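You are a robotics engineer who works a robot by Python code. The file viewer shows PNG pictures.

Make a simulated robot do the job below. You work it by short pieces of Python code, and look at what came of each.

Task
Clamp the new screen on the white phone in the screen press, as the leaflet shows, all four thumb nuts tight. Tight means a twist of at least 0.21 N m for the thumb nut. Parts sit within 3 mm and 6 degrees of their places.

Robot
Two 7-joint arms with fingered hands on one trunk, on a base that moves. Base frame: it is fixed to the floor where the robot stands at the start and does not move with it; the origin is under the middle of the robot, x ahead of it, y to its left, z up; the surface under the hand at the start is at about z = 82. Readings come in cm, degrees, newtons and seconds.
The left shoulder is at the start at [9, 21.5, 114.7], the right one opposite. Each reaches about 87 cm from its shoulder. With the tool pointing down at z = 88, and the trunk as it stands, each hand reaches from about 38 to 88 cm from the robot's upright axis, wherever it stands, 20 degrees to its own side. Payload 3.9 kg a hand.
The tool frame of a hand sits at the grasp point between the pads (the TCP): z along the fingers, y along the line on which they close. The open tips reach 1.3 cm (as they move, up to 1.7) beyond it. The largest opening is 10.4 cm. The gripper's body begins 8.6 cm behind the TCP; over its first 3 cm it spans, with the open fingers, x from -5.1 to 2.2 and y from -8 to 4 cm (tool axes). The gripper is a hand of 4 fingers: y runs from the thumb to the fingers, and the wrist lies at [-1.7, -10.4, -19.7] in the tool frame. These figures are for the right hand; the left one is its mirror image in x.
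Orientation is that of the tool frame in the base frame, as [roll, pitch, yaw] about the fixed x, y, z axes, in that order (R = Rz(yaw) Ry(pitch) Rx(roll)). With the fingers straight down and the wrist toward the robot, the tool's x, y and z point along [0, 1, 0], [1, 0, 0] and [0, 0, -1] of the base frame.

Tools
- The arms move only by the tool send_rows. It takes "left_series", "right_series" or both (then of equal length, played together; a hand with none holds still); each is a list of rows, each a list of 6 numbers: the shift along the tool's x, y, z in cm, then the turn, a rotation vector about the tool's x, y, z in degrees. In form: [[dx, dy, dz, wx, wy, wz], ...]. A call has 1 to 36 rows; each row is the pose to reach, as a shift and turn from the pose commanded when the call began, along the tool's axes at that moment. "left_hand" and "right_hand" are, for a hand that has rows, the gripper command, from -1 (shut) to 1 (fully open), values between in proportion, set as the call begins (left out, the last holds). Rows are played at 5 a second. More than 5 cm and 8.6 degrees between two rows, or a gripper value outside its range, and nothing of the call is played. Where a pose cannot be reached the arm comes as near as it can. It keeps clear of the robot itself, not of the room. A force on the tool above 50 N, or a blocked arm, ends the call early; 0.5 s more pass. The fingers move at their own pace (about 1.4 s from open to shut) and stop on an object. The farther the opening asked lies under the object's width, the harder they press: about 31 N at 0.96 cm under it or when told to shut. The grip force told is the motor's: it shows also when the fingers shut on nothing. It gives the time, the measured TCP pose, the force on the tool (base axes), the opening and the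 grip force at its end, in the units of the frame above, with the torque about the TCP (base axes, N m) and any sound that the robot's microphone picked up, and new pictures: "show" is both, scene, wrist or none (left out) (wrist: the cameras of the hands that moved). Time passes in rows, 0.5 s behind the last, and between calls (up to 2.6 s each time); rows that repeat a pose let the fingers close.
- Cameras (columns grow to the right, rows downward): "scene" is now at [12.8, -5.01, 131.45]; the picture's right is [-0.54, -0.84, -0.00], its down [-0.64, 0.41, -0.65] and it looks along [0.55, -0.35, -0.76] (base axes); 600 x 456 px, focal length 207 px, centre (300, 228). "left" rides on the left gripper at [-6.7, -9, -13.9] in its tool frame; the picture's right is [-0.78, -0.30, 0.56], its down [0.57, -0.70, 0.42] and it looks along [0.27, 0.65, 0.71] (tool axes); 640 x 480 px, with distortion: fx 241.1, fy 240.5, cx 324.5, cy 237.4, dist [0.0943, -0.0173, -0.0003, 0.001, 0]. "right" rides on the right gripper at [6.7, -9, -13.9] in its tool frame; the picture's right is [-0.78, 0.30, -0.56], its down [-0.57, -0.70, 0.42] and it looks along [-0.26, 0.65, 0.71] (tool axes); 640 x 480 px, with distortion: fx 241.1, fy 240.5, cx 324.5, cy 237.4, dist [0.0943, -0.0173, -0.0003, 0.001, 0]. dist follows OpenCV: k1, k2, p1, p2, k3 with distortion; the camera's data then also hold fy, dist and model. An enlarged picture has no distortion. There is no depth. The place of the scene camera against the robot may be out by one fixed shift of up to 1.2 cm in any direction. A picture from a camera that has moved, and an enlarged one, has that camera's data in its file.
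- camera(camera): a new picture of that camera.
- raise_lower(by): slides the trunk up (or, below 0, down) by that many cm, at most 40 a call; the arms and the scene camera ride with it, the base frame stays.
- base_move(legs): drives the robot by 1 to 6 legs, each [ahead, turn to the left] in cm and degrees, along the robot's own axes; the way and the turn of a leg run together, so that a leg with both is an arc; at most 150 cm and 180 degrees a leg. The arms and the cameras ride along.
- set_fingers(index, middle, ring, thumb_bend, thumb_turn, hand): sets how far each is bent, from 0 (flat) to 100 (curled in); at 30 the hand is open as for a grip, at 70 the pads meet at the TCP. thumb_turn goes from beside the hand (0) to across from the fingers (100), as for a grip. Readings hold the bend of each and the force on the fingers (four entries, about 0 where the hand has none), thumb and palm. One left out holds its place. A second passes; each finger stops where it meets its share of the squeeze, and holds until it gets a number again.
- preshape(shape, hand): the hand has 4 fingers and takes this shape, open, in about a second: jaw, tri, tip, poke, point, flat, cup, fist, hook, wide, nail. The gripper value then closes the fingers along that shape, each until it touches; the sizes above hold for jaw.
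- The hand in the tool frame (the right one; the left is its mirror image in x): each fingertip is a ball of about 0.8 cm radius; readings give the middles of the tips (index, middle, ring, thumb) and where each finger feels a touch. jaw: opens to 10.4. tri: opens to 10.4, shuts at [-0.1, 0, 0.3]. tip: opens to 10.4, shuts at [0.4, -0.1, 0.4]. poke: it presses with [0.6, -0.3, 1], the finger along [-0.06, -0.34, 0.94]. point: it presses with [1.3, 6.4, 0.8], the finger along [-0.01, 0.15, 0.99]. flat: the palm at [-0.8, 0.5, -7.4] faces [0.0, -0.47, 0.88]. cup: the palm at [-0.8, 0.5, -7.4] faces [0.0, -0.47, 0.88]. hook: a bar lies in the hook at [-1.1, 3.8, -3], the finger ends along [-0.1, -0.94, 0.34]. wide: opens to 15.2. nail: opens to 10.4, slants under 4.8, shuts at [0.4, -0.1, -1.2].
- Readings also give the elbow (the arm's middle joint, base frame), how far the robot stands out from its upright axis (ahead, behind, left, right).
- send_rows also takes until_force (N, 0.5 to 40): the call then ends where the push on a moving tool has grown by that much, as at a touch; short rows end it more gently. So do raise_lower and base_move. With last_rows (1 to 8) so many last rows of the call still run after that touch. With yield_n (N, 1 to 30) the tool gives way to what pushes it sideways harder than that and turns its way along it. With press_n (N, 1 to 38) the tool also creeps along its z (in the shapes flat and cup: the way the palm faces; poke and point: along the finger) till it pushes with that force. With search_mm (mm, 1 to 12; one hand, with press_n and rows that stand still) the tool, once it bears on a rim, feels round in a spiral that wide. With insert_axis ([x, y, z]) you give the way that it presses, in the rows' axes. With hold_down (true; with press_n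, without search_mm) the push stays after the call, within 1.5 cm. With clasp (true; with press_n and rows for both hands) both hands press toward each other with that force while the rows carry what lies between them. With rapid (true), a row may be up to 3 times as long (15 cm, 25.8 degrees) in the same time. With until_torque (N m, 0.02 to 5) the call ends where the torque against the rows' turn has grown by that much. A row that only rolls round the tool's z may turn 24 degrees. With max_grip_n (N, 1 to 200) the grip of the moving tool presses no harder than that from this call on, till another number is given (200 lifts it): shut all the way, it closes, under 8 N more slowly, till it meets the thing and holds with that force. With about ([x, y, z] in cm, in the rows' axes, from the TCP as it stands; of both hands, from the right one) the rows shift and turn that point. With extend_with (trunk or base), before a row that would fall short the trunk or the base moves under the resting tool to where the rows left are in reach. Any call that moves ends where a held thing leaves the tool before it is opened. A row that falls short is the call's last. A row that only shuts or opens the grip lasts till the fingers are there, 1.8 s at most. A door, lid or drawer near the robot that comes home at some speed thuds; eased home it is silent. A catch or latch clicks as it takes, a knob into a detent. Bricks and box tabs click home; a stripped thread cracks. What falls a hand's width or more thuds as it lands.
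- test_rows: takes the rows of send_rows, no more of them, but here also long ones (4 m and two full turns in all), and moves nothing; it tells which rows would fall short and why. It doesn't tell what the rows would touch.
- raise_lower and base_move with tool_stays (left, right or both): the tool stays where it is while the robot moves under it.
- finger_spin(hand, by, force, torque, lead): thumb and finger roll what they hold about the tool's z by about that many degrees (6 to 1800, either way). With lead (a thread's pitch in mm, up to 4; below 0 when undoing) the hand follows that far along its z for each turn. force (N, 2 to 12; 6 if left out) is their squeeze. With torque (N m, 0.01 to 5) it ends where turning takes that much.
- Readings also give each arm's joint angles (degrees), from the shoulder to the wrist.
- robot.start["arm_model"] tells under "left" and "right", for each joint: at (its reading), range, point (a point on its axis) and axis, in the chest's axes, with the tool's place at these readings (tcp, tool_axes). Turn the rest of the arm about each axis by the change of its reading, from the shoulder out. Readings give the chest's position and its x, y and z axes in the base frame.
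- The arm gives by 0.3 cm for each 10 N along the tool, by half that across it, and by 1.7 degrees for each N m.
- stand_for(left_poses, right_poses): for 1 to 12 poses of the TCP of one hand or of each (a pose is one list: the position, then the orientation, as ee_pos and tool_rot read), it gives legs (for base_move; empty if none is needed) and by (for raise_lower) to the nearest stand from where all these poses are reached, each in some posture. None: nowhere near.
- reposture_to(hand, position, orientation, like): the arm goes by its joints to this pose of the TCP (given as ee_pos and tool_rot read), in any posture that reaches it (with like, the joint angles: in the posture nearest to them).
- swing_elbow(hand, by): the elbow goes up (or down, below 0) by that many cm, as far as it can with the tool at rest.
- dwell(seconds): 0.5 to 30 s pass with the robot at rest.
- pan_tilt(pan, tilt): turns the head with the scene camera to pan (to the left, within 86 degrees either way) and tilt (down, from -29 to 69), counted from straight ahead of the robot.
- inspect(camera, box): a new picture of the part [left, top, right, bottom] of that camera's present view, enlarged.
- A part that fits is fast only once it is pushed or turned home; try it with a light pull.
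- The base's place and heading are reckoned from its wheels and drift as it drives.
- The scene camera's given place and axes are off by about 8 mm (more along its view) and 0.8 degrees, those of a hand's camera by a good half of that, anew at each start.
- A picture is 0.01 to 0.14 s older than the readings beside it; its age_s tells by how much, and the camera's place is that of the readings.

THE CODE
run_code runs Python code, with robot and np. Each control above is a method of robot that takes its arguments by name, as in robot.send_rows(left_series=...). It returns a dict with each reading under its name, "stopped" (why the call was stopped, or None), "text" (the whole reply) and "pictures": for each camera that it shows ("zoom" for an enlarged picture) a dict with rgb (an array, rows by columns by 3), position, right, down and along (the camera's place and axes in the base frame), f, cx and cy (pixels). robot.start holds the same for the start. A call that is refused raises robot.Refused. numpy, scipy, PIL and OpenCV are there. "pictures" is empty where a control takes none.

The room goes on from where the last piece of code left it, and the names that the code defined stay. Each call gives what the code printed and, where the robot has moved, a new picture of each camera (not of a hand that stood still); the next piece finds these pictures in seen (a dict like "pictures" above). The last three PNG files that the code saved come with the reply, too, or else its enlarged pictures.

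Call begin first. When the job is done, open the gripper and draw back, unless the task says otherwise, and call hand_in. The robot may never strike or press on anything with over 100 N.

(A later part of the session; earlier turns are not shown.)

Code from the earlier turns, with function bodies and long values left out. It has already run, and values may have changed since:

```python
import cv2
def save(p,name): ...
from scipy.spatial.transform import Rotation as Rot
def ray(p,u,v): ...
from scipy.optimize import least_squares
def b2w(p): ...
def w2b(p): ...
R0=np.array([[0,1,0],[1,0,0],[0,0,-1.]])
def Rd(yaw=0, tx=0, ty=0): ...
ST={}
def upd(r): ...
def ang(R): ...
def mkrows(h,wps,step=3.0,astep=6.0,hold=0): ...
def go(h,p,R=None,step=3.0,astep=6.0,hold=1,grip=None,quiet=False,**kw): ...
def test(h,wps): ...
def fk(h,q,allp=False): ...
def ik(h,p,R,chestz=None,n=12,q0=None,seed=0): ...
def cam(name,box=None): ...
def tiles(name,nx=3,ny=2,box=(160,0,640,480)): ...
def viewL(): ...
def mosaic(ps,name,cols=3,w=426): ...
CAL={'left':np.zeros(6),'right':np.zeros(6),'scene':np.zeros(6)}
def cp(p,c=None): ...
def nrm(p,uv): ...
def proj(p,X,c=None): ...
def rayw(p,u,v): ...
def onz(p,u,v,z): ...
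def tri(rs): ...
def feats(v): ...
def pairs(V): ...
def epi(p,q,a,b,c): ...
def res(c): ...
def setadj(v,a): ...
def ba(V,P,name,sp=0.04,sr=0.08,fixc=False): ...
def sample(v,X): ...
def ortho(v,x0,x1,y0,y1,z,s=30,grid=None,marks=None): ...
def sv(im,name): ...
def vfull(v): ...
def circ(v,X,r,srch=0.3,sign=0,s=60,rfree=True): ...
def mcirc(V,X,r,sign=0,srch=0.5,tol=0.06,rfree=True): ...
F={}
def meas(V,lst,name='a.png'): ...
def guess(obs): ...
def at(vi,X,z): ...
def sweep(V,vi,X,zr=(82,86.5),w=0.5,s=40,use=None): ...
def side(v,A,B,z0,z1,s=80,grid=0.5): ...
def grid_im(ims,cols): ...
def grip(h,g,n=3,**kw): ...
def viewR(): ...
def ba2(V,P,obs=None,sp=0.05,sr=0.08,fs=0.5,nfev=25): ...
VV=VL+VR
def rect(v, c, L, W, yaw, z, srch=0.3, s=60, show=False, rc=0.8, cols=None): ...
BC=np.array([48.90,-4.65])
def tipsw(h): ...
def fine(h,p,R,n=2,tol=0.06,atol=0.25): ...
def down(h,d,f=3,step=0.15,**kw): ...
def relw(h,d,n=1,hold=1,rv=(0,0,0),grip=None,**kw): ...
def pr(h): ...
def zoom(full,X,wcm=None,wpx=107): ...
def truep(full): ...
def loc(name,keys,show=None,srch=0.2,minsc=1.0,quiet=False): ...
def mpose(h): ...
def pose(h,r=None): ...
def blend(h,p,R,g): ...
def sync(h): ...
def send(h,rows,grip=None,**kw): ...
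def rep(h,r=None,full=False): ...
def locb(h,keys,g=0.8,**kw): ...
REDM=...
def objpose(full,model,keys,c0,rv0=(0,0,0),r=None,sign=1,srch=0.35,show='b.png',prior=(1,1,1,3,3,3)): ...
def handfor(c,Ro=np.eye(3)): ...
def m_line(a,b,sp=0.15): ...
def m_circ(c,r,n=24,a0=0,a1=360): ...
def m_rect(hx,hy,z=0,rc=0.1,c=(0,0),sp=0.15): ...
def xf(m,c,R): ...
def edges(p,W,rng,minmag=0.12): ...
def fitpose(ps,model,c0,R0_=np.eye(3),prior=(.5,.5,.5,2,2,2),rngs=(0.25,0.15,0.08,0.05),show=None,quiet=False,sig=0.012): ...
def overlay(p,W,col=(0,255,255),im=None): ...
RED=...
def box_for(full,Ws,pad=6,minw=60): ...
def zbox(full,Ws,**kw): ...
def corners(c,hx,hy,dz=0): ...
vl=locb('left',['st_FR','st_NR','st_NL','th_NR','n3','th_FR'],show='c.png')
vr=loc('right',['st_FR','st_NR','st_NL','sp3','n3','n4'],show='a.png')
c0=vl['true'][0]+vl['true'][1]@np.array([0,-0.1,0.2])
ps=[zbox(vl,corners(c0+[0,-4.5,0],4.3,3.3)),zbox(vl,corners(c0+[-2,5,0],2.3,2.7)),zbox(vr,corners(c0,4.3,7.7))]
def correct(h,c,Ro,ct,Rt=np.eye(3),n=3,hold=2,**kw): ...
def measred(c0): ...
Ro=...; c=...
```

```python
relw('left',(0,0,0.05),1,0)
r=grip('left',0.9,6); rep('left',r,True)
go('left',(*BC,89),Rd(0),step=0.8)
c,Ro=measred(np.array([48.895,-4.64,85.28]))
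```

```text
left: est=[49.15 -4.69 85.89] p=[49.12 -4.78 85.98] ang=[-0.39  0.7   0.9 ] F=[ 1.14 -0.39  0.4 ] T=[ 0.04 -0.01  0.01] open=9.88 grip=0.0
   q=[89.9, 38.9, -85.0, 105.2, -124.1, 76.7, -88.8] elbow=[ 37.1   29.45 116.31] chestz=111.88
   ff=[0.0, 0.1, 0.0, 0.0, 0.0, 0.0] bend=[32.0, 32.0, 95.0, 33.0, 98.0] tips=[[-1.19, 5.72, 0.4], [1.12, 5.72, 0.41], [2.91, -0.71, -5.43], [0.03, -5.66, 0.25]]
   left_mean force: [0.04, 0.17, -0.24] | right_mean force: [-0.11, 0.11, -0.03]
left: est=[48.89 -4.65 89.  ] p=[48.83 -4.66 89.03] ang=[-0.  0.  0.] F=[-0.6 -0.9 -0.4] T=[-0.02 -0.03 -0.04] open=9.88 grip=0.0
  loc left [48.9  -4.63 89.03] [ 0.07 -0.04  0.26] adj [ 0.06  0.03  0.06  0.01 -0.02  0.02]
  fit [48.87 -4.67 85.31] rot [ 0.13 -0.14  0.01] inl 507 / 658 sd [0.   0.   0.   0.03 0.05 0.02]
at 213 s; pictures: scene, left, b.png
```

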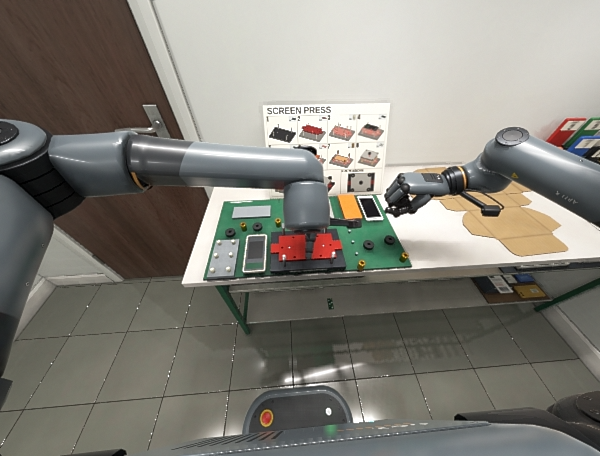

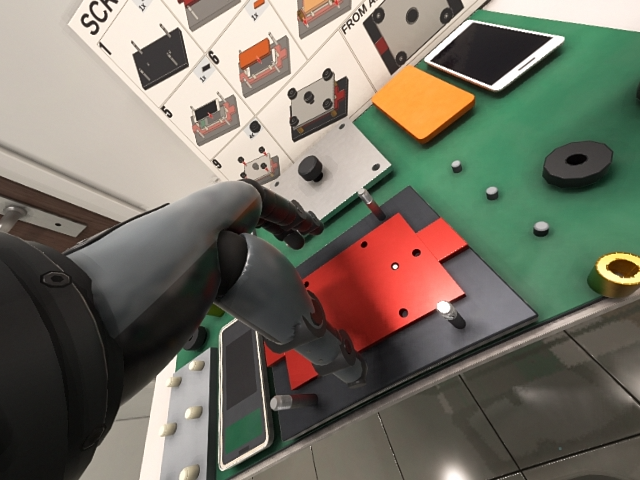

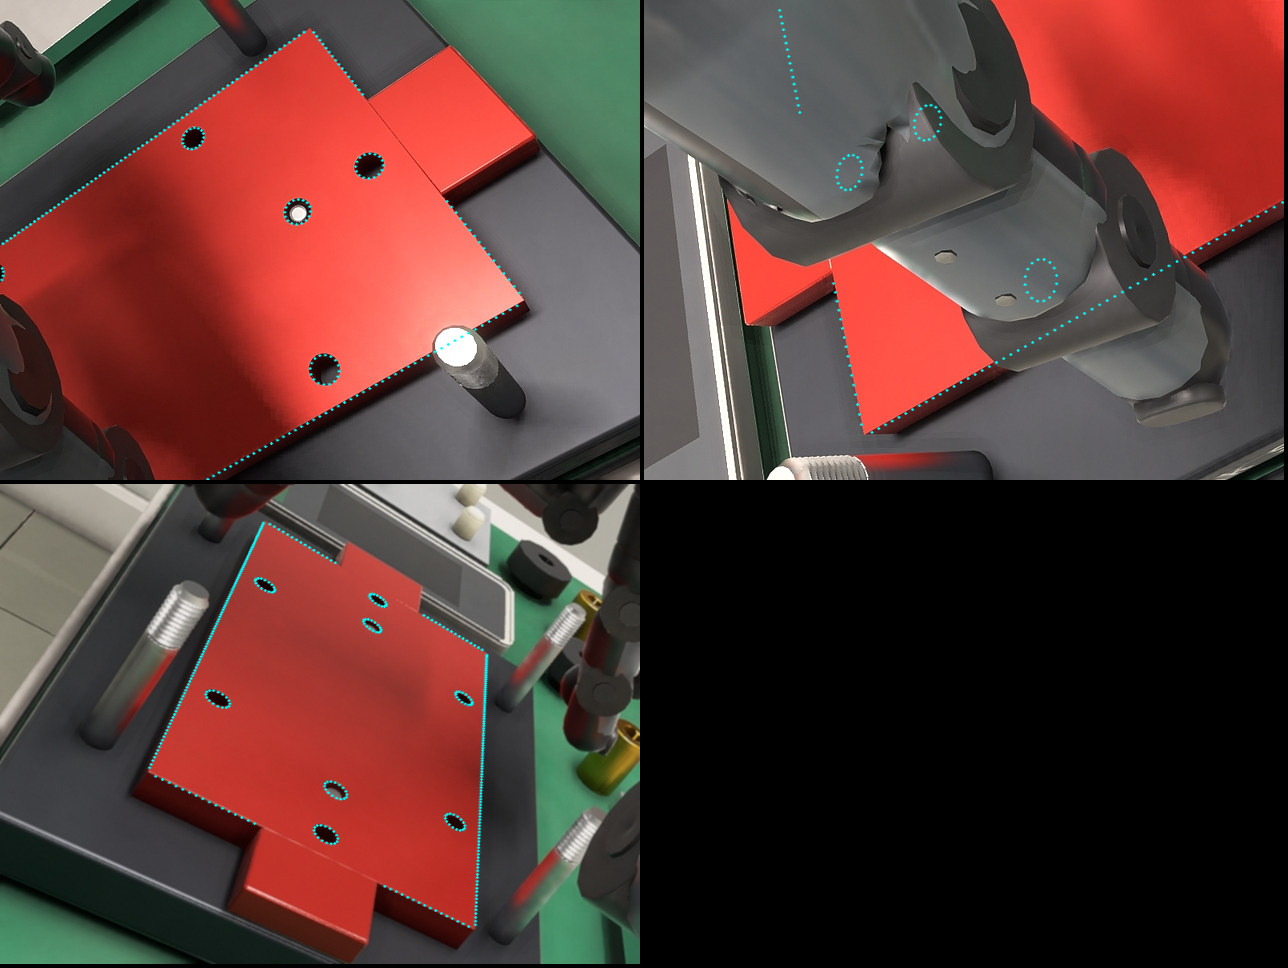

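```python
grip('left',-0.6,6)
for dy in(3.6,-3.6):
    go('left',(BC[0],BC[1]+dy,87.3),Rd(0),step=1.5,until_force=4,quiet=True)
    r=down('left',1.5,12,0.1); upd(robot.dwell(seconds=0.5)); print(ST['left_mean force'],ST['left_finger forces'])
    relw('left',(0,0,1.5),3)
go('left',(*BC,90),Rd(0),step=1.5,quiet=True)
c,Ro=measred(np.array([48.895,-4.64,85.28]))
```

```text
left: est=[48.89 -1.05 86.49] p=[48.8  -1.1  86.49] ang=[-0.1 -0.1 -0.2] F=[-0.29  0.42  3.  ] T=[0.01 0.04 0.01] open=2.17 grip=0.1
   left_touch: [-, -, -, [-0.38, -2.19, 1.24]] | stopped in row 14 (left hand): the force on the tool changed by as much as was asked; the commanded pose now lies on the row's line, as far along as the tool got
[-0.28, 0.19, 3.72] [0.0, 0.1, 0.1, 0.0, 4.2, 0.1]
left: est=[48.89 -8.34 86.61] p=[48.98 -8.46 86.61] ang=[ 0.1 -0.3 -0.3] F=[-0.06  0.41  2.4 ] T=[-0.06  0.07  0.01] open=2.28 grip=0.1
   left_touch: [-, -, -, [-0.38, -2.63, 1.29]] | stopped in row 15 (left hand): the force on the tool changed by as much as was asked; the commanded pose now lies on the row's line, as far along as the tool got
[-0.21, -0.36, 2.95] [0.0, 0.0, 0.1, 0.0, 2.4, 0.0]
  loc left [48.98 -4.54 89.9 ] [0.07 0.28 0.29] adj [ 0.13 -0.04 -0.03 -0.04 -0.01 -0.05]
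  fit [48.89 -4.67 85.3 ] rot [0.17 0.07 0.05] inl 509 / 691 sd [0.   0.   0.   0.02 0.05 0.03]
at 232 s; pictures: scene, left, b.png
```

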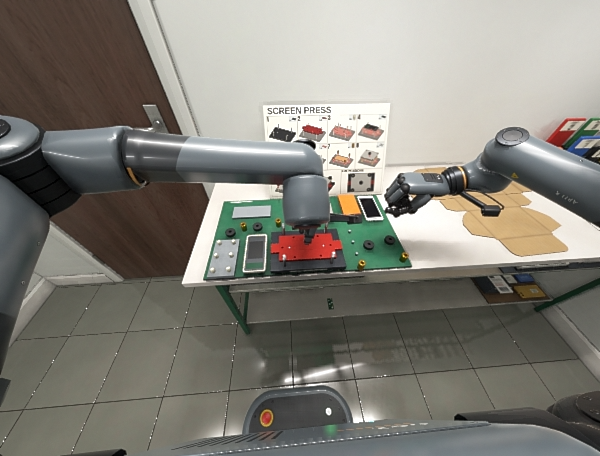

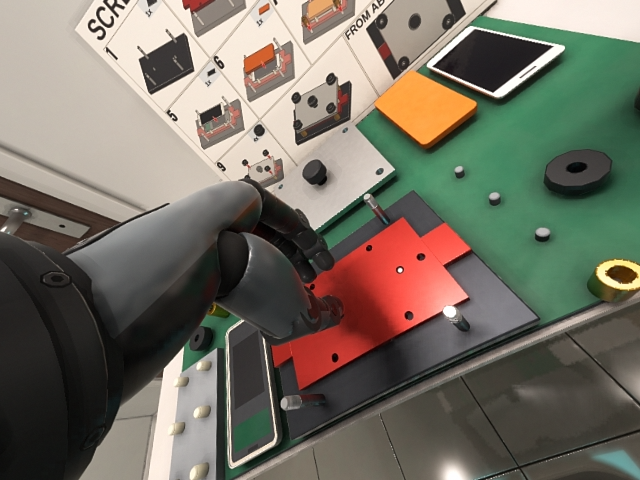

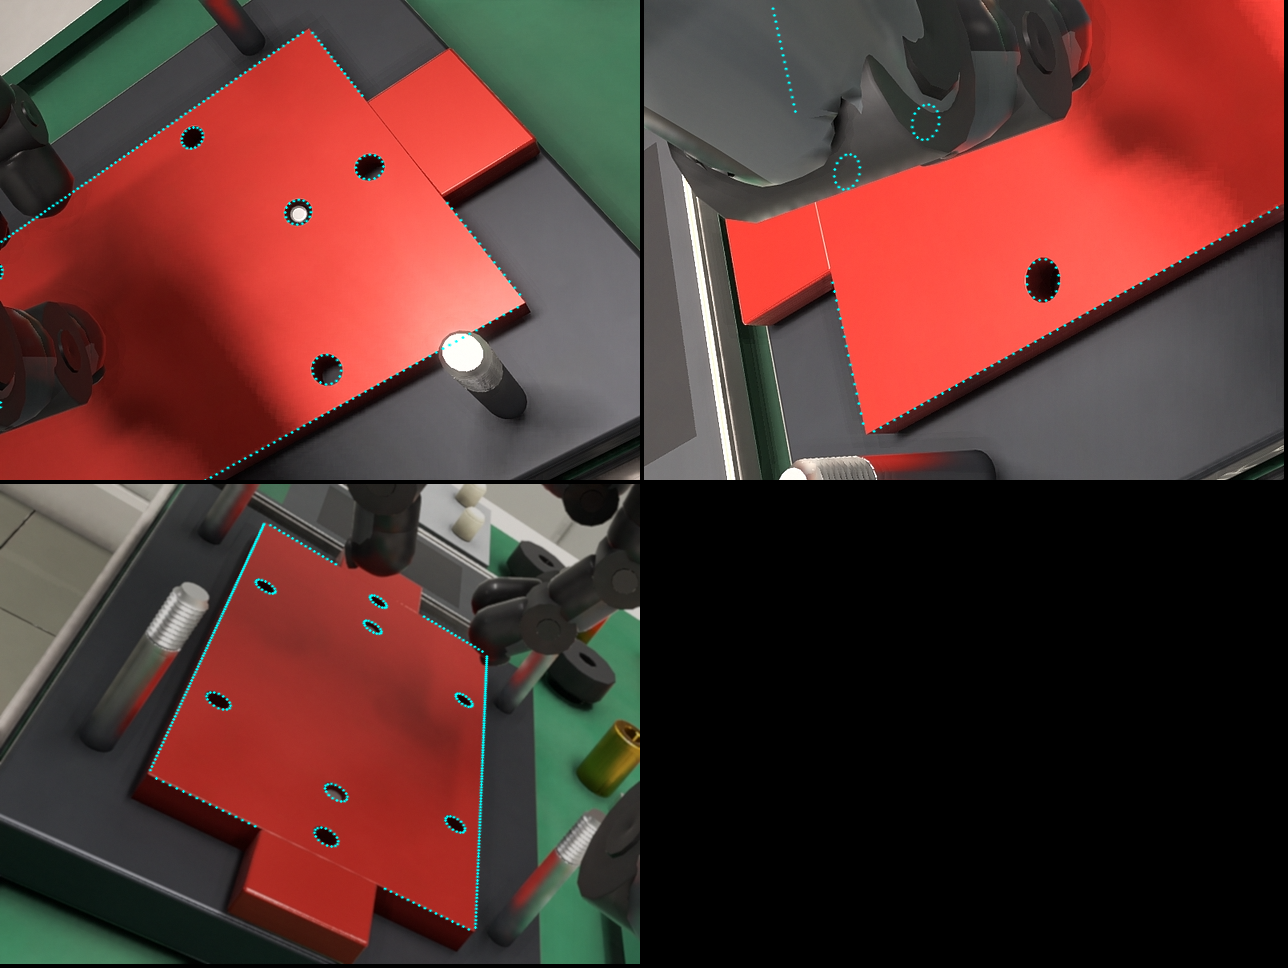

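```python
ZR=85.29; PC=np.array([48.89,-4.66])
for k,m in REDM.items(): F[k]=np.r_[PC,ZR]+m
go('left',(48,-12,98),Rd(-10),step=2)
def sideview(name,X,w=4,h=3,s=70,up=None):
    full=cam(name); X=np.array(X,float); z=zbox(full,np.vstack([corners(X+[0,0,-h],w*.8,w*.8,2*h)]),pad=0)
    o=cp(z)[0]; d=X-o; d/=np.linalg.norm(d); e1=np.cross(d,[0,0,1]); e1/=np.linalg.norm(e1); e2=np.cross(d,e1)
    a=np.arange(-w,w,1/s); b=np.arange(-h,h,1/s)
    im=sample(z,X+a[None,:,None]*e1+b[:,None,None]*e2); return (255*(im/255.)**0.6).astype(np.uint8)
ims=[]
for sh in['tri','tip','nail']:
    upd(robot.preshape(shape=sh,hand='left')); grip('left',-0.8,9); print(sh,ST['left_fingertips'],ST['left_opening'])
    ims+=[sideview('right',pose('left')[0]+[0,0,1.5],4,3.5,55),sideview('left',pose('left')[0],3,2.6,73)]
sv(grid_im(ims,2),'a.png')
```

```text
left: est=[ 47.94 -12.06  97.93] p=[ 47.86 -12.14  97.82] ang=[-10.2  -0.    0.1] F=[-0.06 -0.89 -1.  ] T=[-0.01  0.01 -0.02] open=2.35 grip=0.2
tri [[-0.77, 1.38, 0.44], [1.13, 1.28, 0.39], [2.91, -0.71, -5.43], [0.04, -1.36, 0.21]] 1.09
tip [[-0.86, 1.22, 0.4], [1.06, -0.33, -4.65], [2.91, -0.71, -5.43], [0.06, -1.42, 0.31]] 1.15
nail [[-0.78, 1.21, -1.22], [1.06, -0.33, -4.65], [2.91, -0.71, -5.43], [-0.07, -1.39, -1.33]] 0.91
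at 246 s; pictures: scene, left, a.png
```

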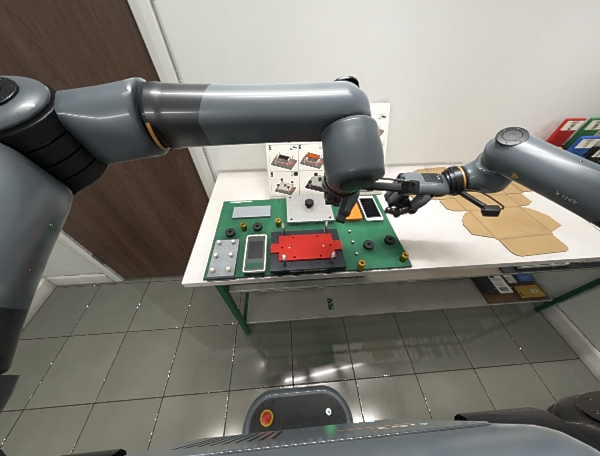

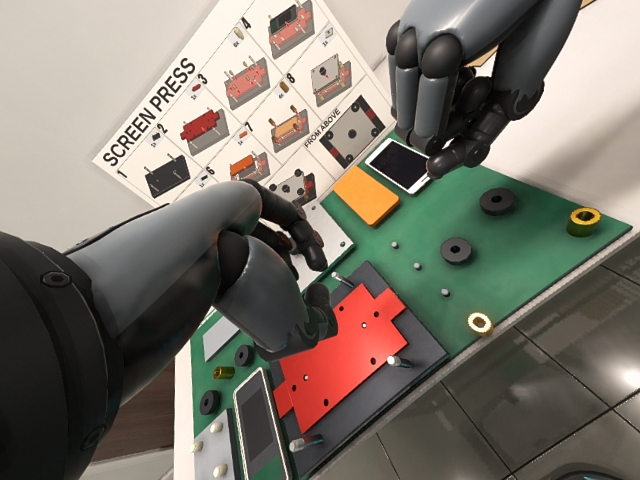

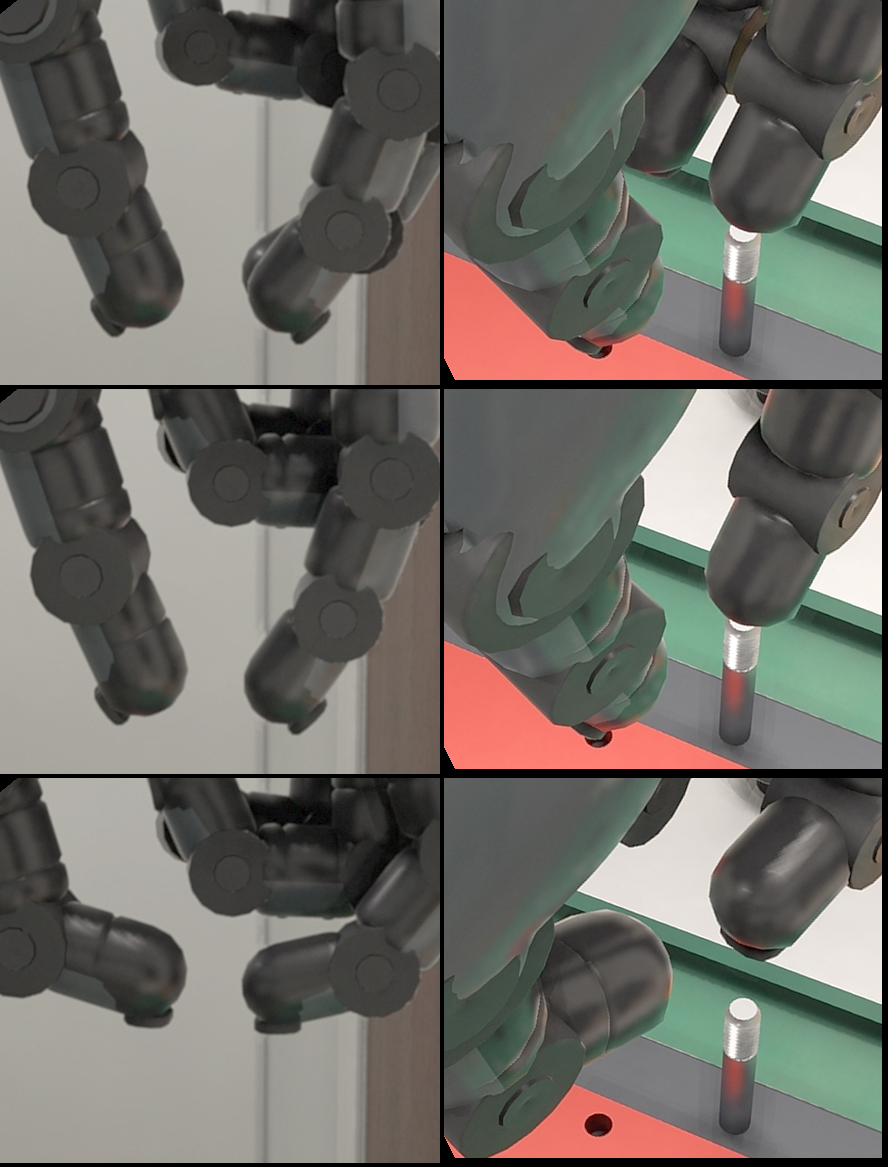

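```python
upd(robot.preshape(shape='tri',hand='left')); grip('left',-0.6,8); print(ST['left_fingertips'])
for k,(x,y) in dict(pg1=(52.38,20.03),pg2=(52.38,16.04),pg3=(47.88,20.03),pg4=(47.88,16.04),pg5=(43.39,20.03),pg6=(43.39,16.04)).items(): F[k]=np.array([x,y,85.26])
PEGT=np.array([0.13,0.16])
def over(X,yaw,z,off=PEGT):
    R=Rd(yaw); p=np.r_[X[:2],z]-R@np.r_[off,0]; return p,R
go('left',*over(F['pg4'],0,96),quiet=True)
go('left',*over(F['pg4'],0,88),step=2)
vl=locb('left',['pg2','pg6','pg5','st_NL','st_FL','sp2','n2','rh_NL','rh_L'],show='c.png')
sv(grid_im([sideview('left',F['pg2']-[0,0,.7],1.2,1.2,170),sideview('left',F['pg6']-[0,0,.7],1.2,1.2,170),sideview('right',F['pg6']-[0,0,.7],1.2,1.2,170),sideview('scene',F['pg6']-[0,0,.7],1.2,1.2,170)],2),'a.png')
```

```text
[[-0.79, 1.8, 0.42], [1.12, 1.8, 0.33], [2.91, -0.71, -5.43], [-0.01, -1.91, 0.3]]
left: est=[47.65 15.92 88.01] p=[47.55 15.94 88.03] ang=[-0.3 -0.1  0.1] F=[ 0.13 -0.05  0.9 ] T=[-0.01 -0.02  0.  ] open=1.82 grip=0.0
  loc left [47.67 15.94 88.12] [-0.23 -0.11  0.24] adj [ 0.05  0.01  0.02  0.01 -0.06  0.01]
at 255 s; pictures: scene, left, c.png, a.png
```

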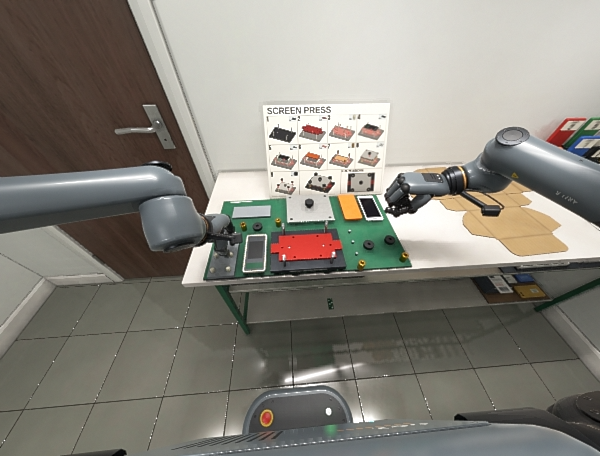

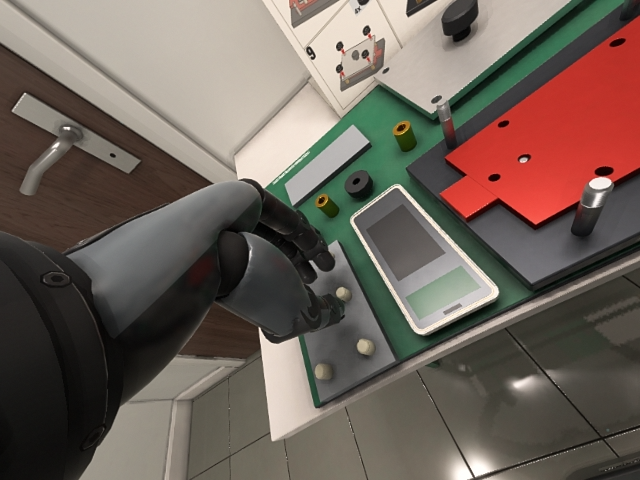

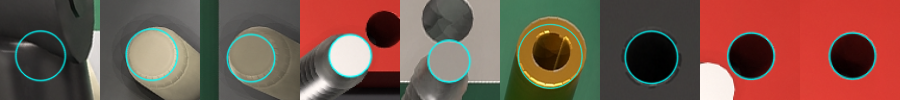

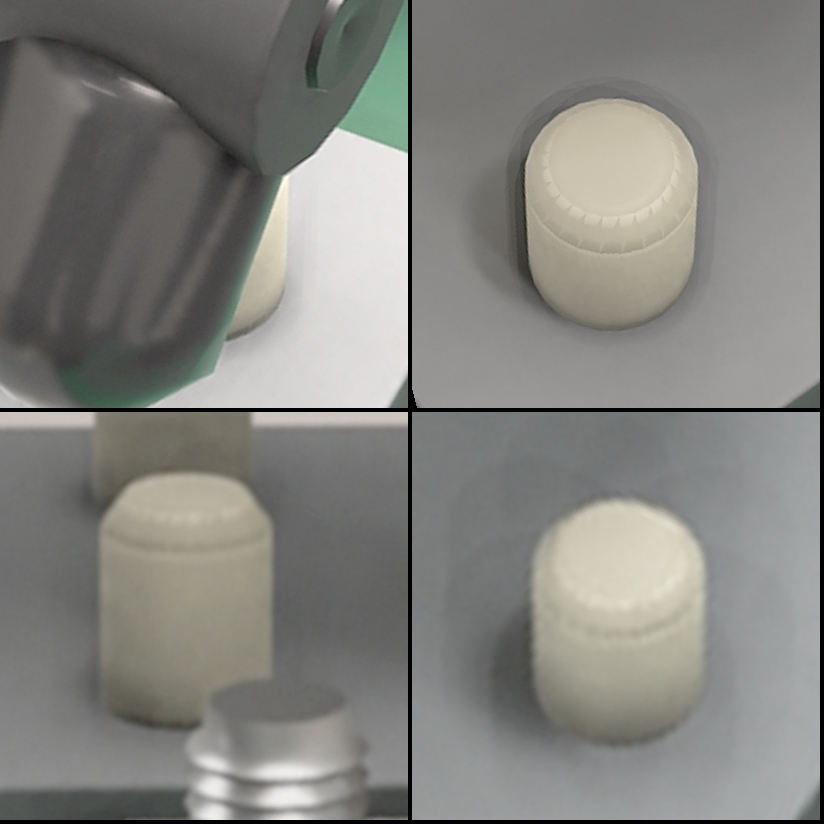

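```python
go('left',*over(F['pg4'],0,85.7),step=0.6,until_force=3)
r=down('left',0.7,2,0.05); print(tipsw('left'))
relw('left',(0,0,0.04),1,0)
r=grip('left',-1,7,max_grip_n=10); rep('left',r,True); print(tipsw('left'))
sv(grid_im([sideview('left',F['pg4']-[0,0,.7],2.5,2.2,90),sideview('right',F['pg4']-[0,0,.2],2.5,2.2,90)],2),'a.png')
```

```text
left: est=[47.71 15.91 85.69] p=[47.66 15.85 85.57] ang=[0.3 0.3 0.1] F=[ 0.07  0.35 -0.1 ] T=[ 0.02  0.01 -0.01] open=1.82 grip=0.0
left: est=[47.71 15.91 85.19] p=[47.77 15.69 85.19] ang=[0.3 0.3 0.1] F=[ 0.06 -0.41  1.9 ] T=[-0.02  0.01  0.  ] open=1.82 grip=0.1
   left_touch: [-, -, -, [-0.4, -2.3, 1.29]] | stopped in row 12 (left hand): the force on the tool changed by as much as was asked; the commanded pose now lies on the row's line, as far along as the tool got
[[49.52 15.13 84.76]
 [49.51 17.04 84.85]
 [47.02 18.8  90.63]
 [45.8  15.89 84.9 ]]
left: est=[47.71 15.9  85.22] p=[47.76 15.78 85.16] ang=[0.3 0.2 0.1] F=[-0.31 -0.56  0.4 ] T=[-0.    0.01 -0.02] open=0.0 grip=9.0
   q=[76.6, 81.2, -82.8, 127.3, -126.8, 61.0, -103.5] elbow=[ 24.04  46.13 117.59] chestz=111.74
   ff=[5.2, 4.4, 0.1, 0.0, 7.6, 0.0] bend=[70.0, 71.0, 100.0, 70.0, 100.0] tips=[[-0.7, 0.68, 0.42], [1.05, 0.52, 0.36], [3.03, -0.65, -6.19], [-0.02, -0.83, 0.34]]
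   left_mean force: [-0.28, 0.14, 0.45] | left_touch: [[-0.32, 0.35, 0.4], [0.58, 0.42, 0.3], -, [0.03, -0.2, 0.26]] | right_mean force: [-0.07, 0.09, 0.14]
[[48.39 15.2  84.8 ]
 [48.23 16.95 84.86]
 [47.08 18.91 91.42]
 [46.88 15.87 84.89]]
at 262 s; pictures: scene, left, a.png
```

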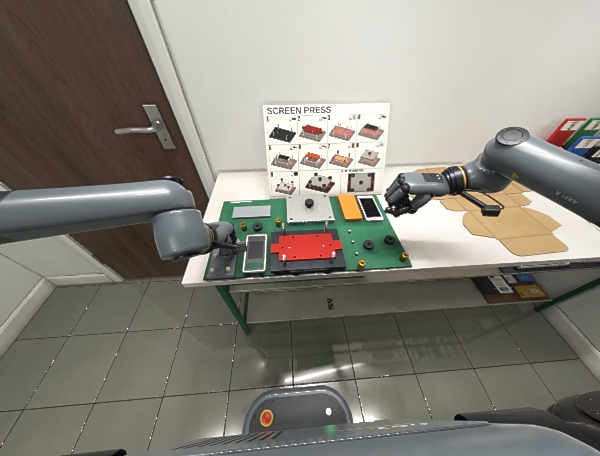

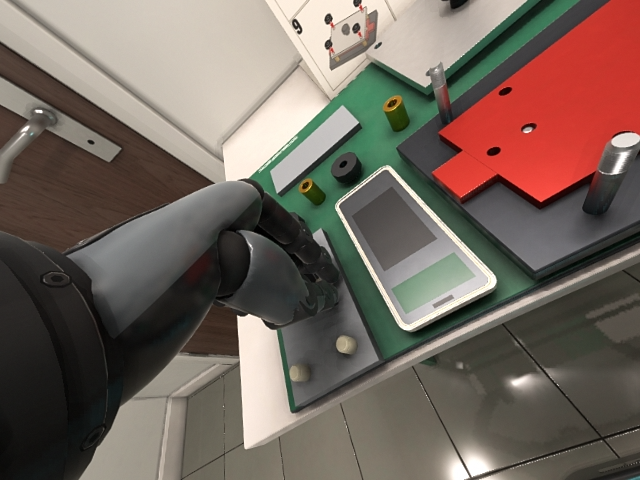

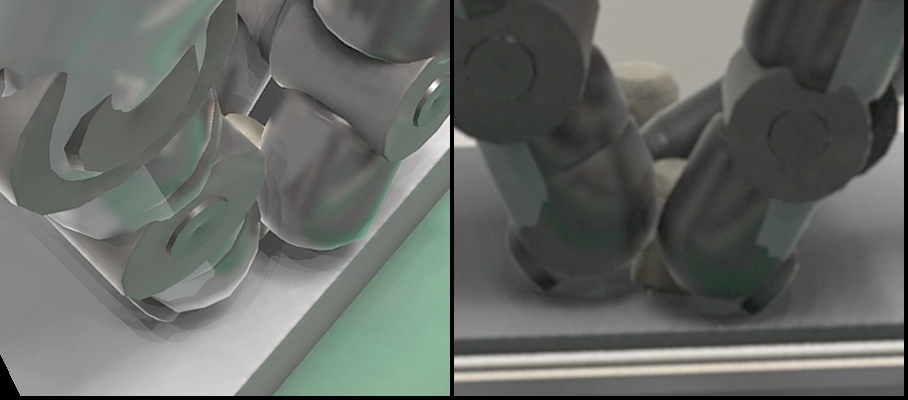

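```python
r=relw('left',(0,0,1.0),8,0,until_force=6); rep('left',r)
r=relw('left',(0,0,1.5),4,2); rep('left',r,True)
p=pose('left')[0]
sv(grid_im([sideview('left',p-[0,0,.7],2.5,2.2,90),sideview('right',p-[0,0,.7],2.5,2.2,90),sideview('scene',p-[0,0,.7],2.5,2.2,90)],2),'a.png')
```

```text
left: est=[47.72 15.89 86.21] p=[47.85 15.79 86.06] ang=[0.3 0.2 0.1] F=[-0.68 -0.18 -0.6 ] T=[-0.01  0.01  0.01] open=0.0 grip=9.1
   left_touch: [[-0.35, 0.42, 0.43], [0.6, 0.35, 0.31], -, [0.01, -0.18, 0.29]]
left: est=[47.72 15.89 87.7 ] p=[47.7  15.88 87.62] ang=[0.3 0.2 0.1] F=[ 1.04 -1.19  0.2 ] T=[-0.05 -0.02 -0.01] open=0.0 grip=8.4
   q=[78.7, 83.2, -81.0, 128.1, -122.6, 62.2, -105.8] elbow=[ 23.04  46.66 118.68] chestz=111.74
   ff=[5.1, 4.6, 0.0, 0.0, 7.5, 0.1] bend=[70.0, 71.0, 100.0, 70.0, 100.0] tips=[[-0.7, 0.68, 0.42], [1.05, 0.52, 0.36], [3.01, -0.5, -6.36], [-0.02, -0.83, 0.34]]
   left_mean force: [-0.14, 0.16, -0.08] | left_touch: [[-0.34, 0.4, 0.36], [0.6, 0.39, 0.24], -, [0.14, -0.13, 0.37]] | right_mean force: [0.52, 0.12, -0.09]
at 265 s; pictures: scene, left, a.png
```

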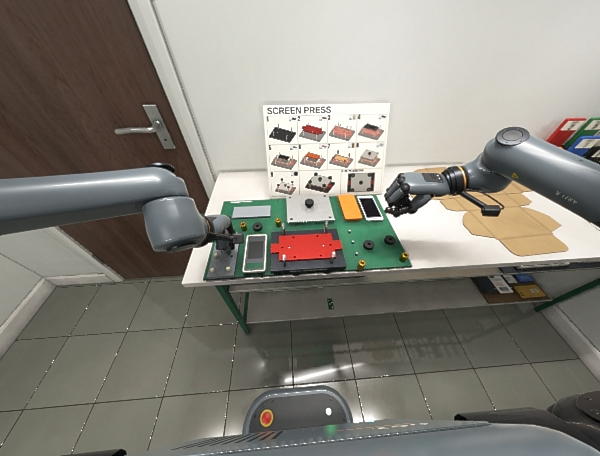

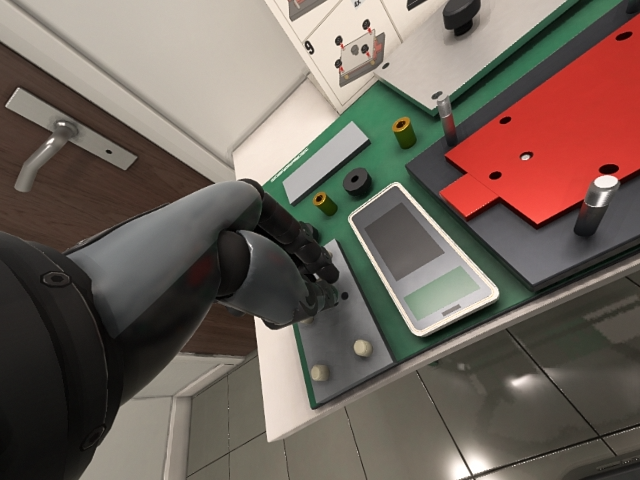

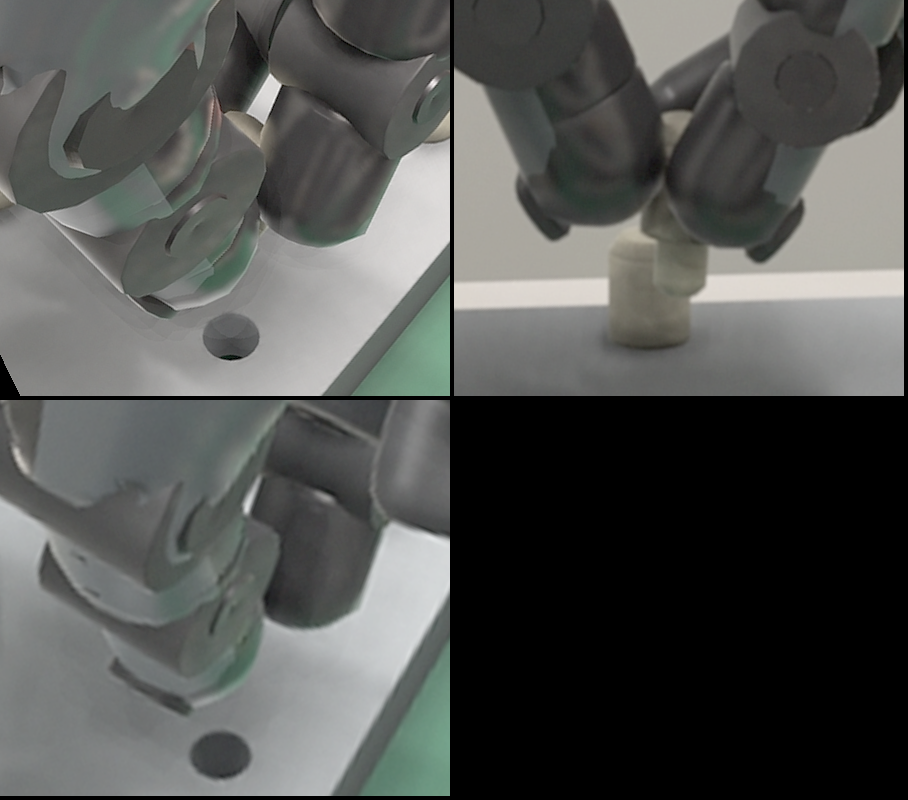

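```python
CAL['virt']=np.zeros(6)
def inhand(p,tp):
    o,M=cp(p); A=tp[1]@R0.T   # hand frame with axes like the work frame at yaw 0
    q={k:v for k,v in p.items() if k not in('adj','g')}; q['name']='virt'; q['o']=A.T@(o-tp[0]); q['M']=A.T@M; return q
def revmodel(cyls,circs):
    def mf(p,c,R):
        o=R.T@(cp(p)[0]-c); a=np.arctan2(o[1],o[0]); D=np.hypot(o[0],o[1]); out=[]
        for r,z0,z1 in cyls:
            for s in(1,-1):
                b=a+s*np.arccos(min(1,r/D)); out.append(m_line((r*np.cos(b),r*np.sin(b),z0),(r*np.cos(b),r*np.sin(b),z1),0.04))
        for r,z,kind in circs:
            ad=np.degrees(a); a0,a1={'near':(ad-70,ad+70),'far':(ad+110,ad+250),'all':(0,360)}[kind]
            out.append(m_circ((0,0,z),r,int(max(8,r*np.radians(a1-a0)/0.05)),a0,a1))
        return np.vstack(out)
    return mf
KP=['st_FR','st_NR','st_NL','th_NR','th_FR','rh_R','rh_NR','rh_FR']
def showR(p,yaw,off=(0.2,0.13,-1.5),w=1.3):
    go('left',p,Rd(yaw),quiet=True,hold=2)
    vl=locb('left',KP); X=vl['true'][0]+vl['true'][1]@R0.T@np.array(off)
    z=zbox(vr,corners(X-[0,0,w],w,w,2*w),pad=0,minw=30); return inhand(z,vl['true'])
go('left',(47.7,15.9,96),Rd(0),quiet=True)
A1=showR((47,-12,95),10); A2=showR((47,-12,95),-50)
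sv(grid_im([A1['rgb'],A2['rgb']],2),'a.png'); rep('left',full=True)
```

```text
loc left [ 47.01 -12.    95.  ] [ 9.61 -0.17 -0.03] adj [ 0.05  0.04 -0.1  -0.02  0.05  0.03]
  loc left [ 46.94 -11.94  95.02] [-49.82  -0.23  -0.22] adj [-0.03 -0.08  0.02 -0.03 -0.01 -0.  ]
left: est=[ 46.94 -11.95  95.01] p=[ 46.88 -11.93  94.89] ang=[-49.8  -0.3  -0.2] F=[-0.12  0.28 -0.4 ] T=[ 0.01 -0.02 -0.01] open=0.0 grip=10.1
   q=[88.8, 42.5, -73.5, 101.5, -102.9, 56.4, -147.0] elbow=[ 36.29  31.1  116.8 ] chestz=111.62
   ff=[7.0, 6.8, 0.1, 0.1, 8.0, 0.1] bend=[70.0, 71.0, 100.0, 70.0, 100.0] tips=[[-0.7, 0.68, 0.42], [1.08, 0.51, 0.34], [3.02, -0.41, -6.55], [-0.02, -0.83, 0.34]]
at 271 s; pictures: scene, left, a.png
```

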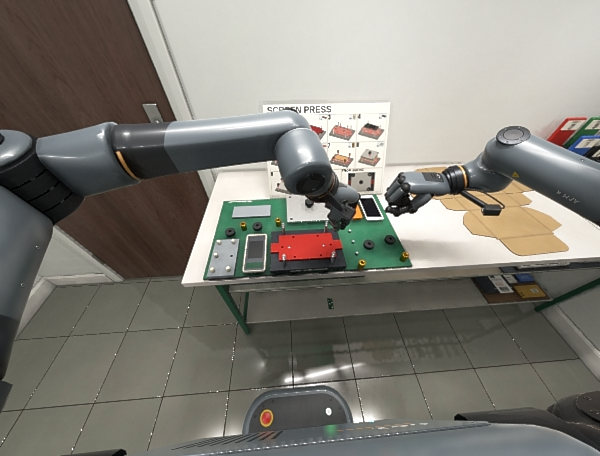

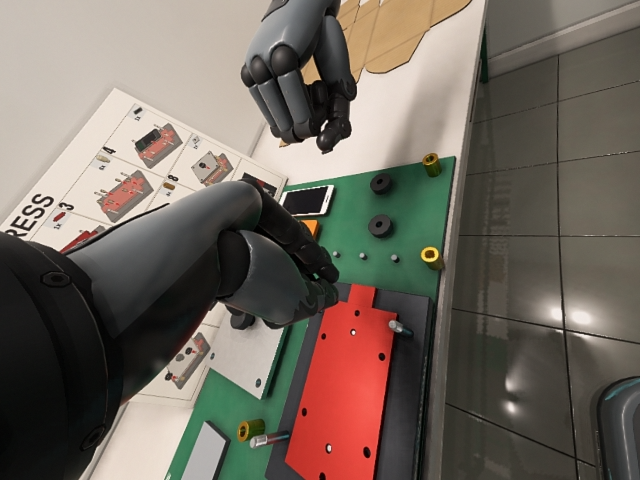

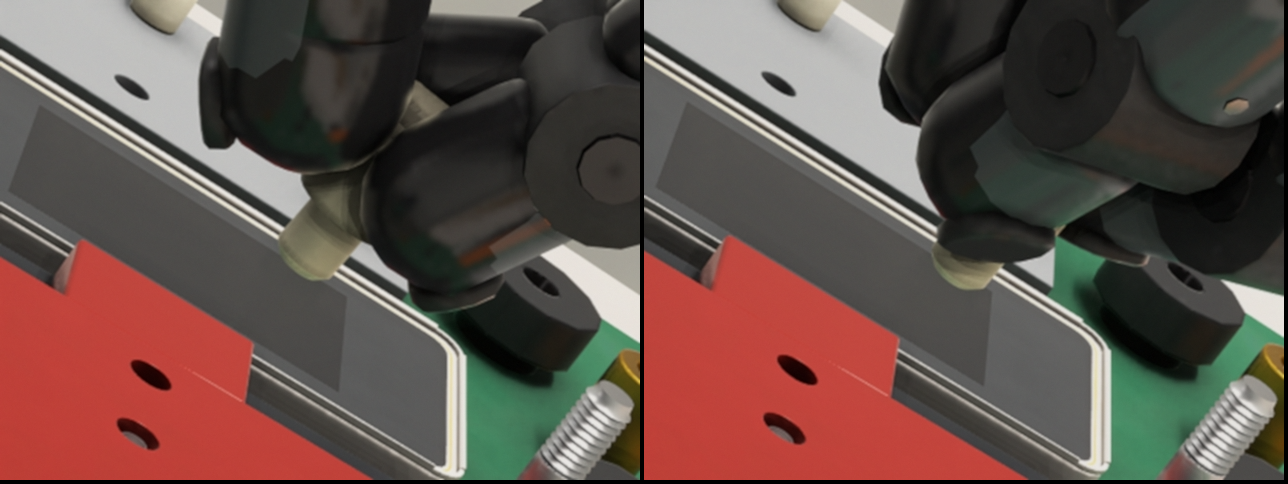

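```python
def rectv(z,X,w=1.2,h=1.4,s=150,W=None,gam=0.7):
    X=np.array(X,float); o=cp(z)[0]; d=X-o; d/=np.linalg.norm(d); e1=np.cross(d,[0,0,1]); e1/=np.linalg.norm(e1); e2=np.cross(d,e1)
    a=np.arange(-w,w,1/s); b=np.arange(-h,h,1/s)
    im=sample(z,X+a[None,:,None]*e1+b[:,None,None]*e2); im=(255*(im/255.)**gam).astype(np.uint8)
    if W is not None:
        V=W[:,:3]-o; V=V*(np.linalg.norm(X-o)/(V@d))[:,None]+o-X
        for u,v in zip((V@e1+w)*s,(V@e2+h)*s): cv2.circle(im,(int(u*16),int(v*16)),14,(0,255,255),-1,cv2.LINE_AA,4)
    return im
A3=showR((46,-13,100),-50); A4=showR((46,-13,100),5)
PEG=revmodel([(0.295,0.12,0.6)],[(0.2,0,'near')])
PEGALL=revmodel([(0.295,0.12,0.7),(0.5,0.7,1.8)],[(0.2,0,'near'),(0.5,0.7,'near'),(0.37,2.0,'all')])
def fitpeg(As,c0=(0.2,0.13,-1.95)):
    c,Ro=fitpose(As,PEG,c0,prior=(.3,.3,.3,4,4,.01),rngs=(0.2,0.12,0.06,0.04))
    sv(grid_im([rectv(a,c+[0,0,.9],W=xf(PEGALL(a,c,Ro),c,Ro),s=130) for a in As],4),'a.png'); return c,Ro
cpeg,Rpeg=fitpeg([A1,A2,A3,A4])
```

```text
loc left [ 46.06 -13.05  99.98] [-49.8    0.15   0.18] adj [-0.09 -0.02  0.01  0.01  0.06  0.02]
  loc left [ 46.05 -12.93 100.05] [4.88 0.09 0.3 ] adj [ 0.01  0.04  0.05  0.02 -0.07 -0.01]
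  fit [ 0.16  0.16 -1.9 ] rot [1.53 4.96 0.  ] inl 84 / 111 sd [0.01 0.02 0.01 2.32 1.52 0.01]
at 275 s; pictures: scene, left, a.png
```

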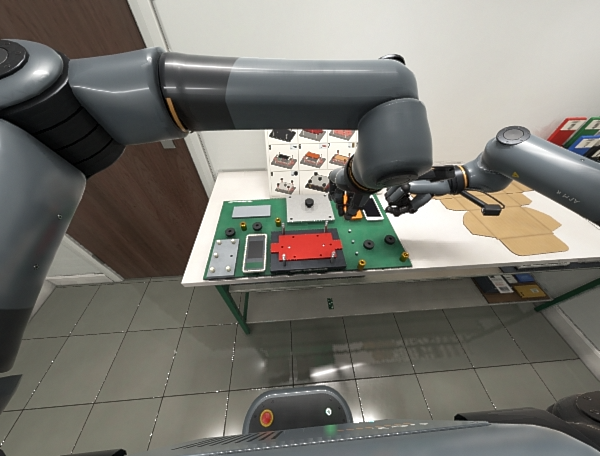

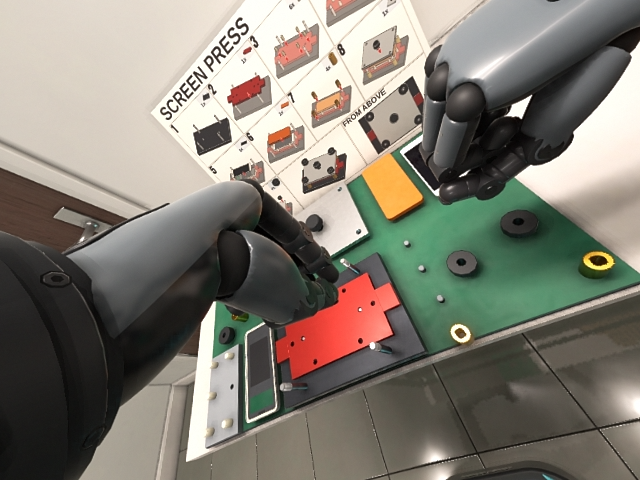

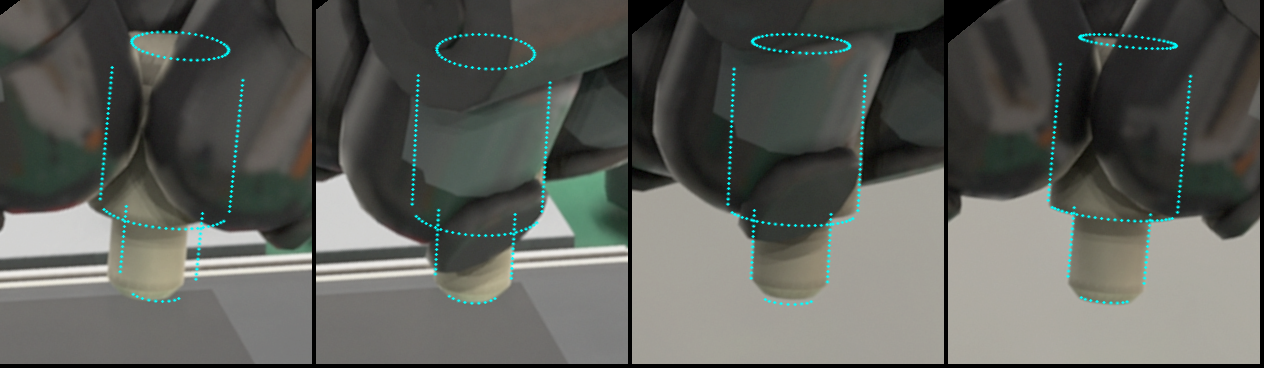

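```python
for vi in[0,4,7,14,15]: print([[float(y) for y in x[:2]] for x in rect(VV[vi],BC,13.4,19.9,0,84.47)])
STUDS={'FL':(54.30,1.55),'FR':(54.30,-10.85),'NL':(43.50,1.55),'NR':(43.50,-10.85)}
for k,s_ in STUDS.items(): F['st_'+k]=np.r_[s_,89.055]
studm=revmodel([(0.398,0.6,2.9)],[(0.303,4.585,'all')])
EXTRA=[xf(RED,np.r_[PC,ZR],np.eye(3))]
def static(p,c=None,R=None):
    out=[xf(studm(p,np.r_[s_,84.47],np.eye(3)),np.r_[s_,84.47],np.eye(3))[::2] for s_ in STUDS.values()]
    return np.vstack(out+EXTRA+[BASEM])
BASEM=m_rect(6.7,9.93,84.47,c=BC,sp=0.3)
def loc2(name,ps=None,full=None,show=None,quiet=False,rngs=(0.25,0.12,0.06,0.04)):
    full=full or cam(name); full['adj']=np.zeros(6)
    if ps is None:
        ps=[]
        for dx in(-3.2,3.2):
            for dy in(-4.5,4.5):
                C=corners(np.r_[BC+[dx,dy],84.5],3.3,4.5,4); uv=proj(full,C.mean(0))[0]
                if 0<uv[0]<640 and 0<uv[1]<480: ps.append(zbox(full,C,pad=0))
    ms=[static(p) for p in ps]; a=np.zeros(6)
    def setv(a):
        for p in ps+[full]: p['adj']=a
    for rng in rngs:
        setv(a); E=[edges(p,m,rng) for p,m in zip(ps,ms)]; s_=max(0.012,rng/5)
        def f(a,raw=False):
            setv(a); e=np.concatenate([((proj(p,m[E_[0],:3])-E_[1])*E_[2]).sum(1)/E_[3] for p,m,E_ in zip(ps,ms,E) if E_ is not None])
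            if raw: return e
            e=e/s_; return np.r_[np.sign(e)*np.sqrt(np.log1p(e**2))*0.4,a[:3]/(0.08 if name!='scene' else .2),a[3:]/0.08]
        a=least_squares(f,a).x
    e=f(a,True); setv(a)
    if name!='scene': full['true']=truep(full)
    full['ps']=ps
    if not quiet: print('  loc2',name,'adj',a,'inl',int((abs(e)<0.02).sum()),'/',len(e),*((full['true'][0].round(3),ang(full['true'][1])) if name!='scene' else ()))
    if show: sv(grid_im([overlay(p,m) for p,m in zip(ps,ms)],2),show)
    return full
print(vr['adj']); vr=loc2('right',show='b.png'); vl=loc2('left',show='c.png')
```

```text
[[1.08, 6.7], [0.93, 6.95], [1.26, 9.867], [0.6, 9.95]]
[[1.17, 6.733], [0.0, 6.7], [0.5, 9.95], [0.15, 9.933]]
[[1.37, 6.717], [1.1, 6.733], [1.01, 9.95], [0.78, 9.867]]
[[0.63, 6.683], [1.01, 6.85], [0.71, 9.933], [1.06, 9.9]]
[[0.54, 6.733], [1.33, 6.917], [0.47, 9.883], [0.74, 9.867]]
[ 0.07  0.04 -0.08 -0.02 -0.03 -0.03]
  loc2 right adj [-0.01  0.12 -0.06 -0.03 -0.04 -0.14] inl 1471 / 1775 [ 51.   -24.92  95.07] [ 79.72 -29.91  -0.05]
  loc2 left adj [-0.02  0.06  0.11 -0.07 -0.08 -0.03] inl 734 / 955 [ 46.02 -12.93 100.1 ] [4.85 0.08 0.21]
at 275 s; pictures: b.png, c.png
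```

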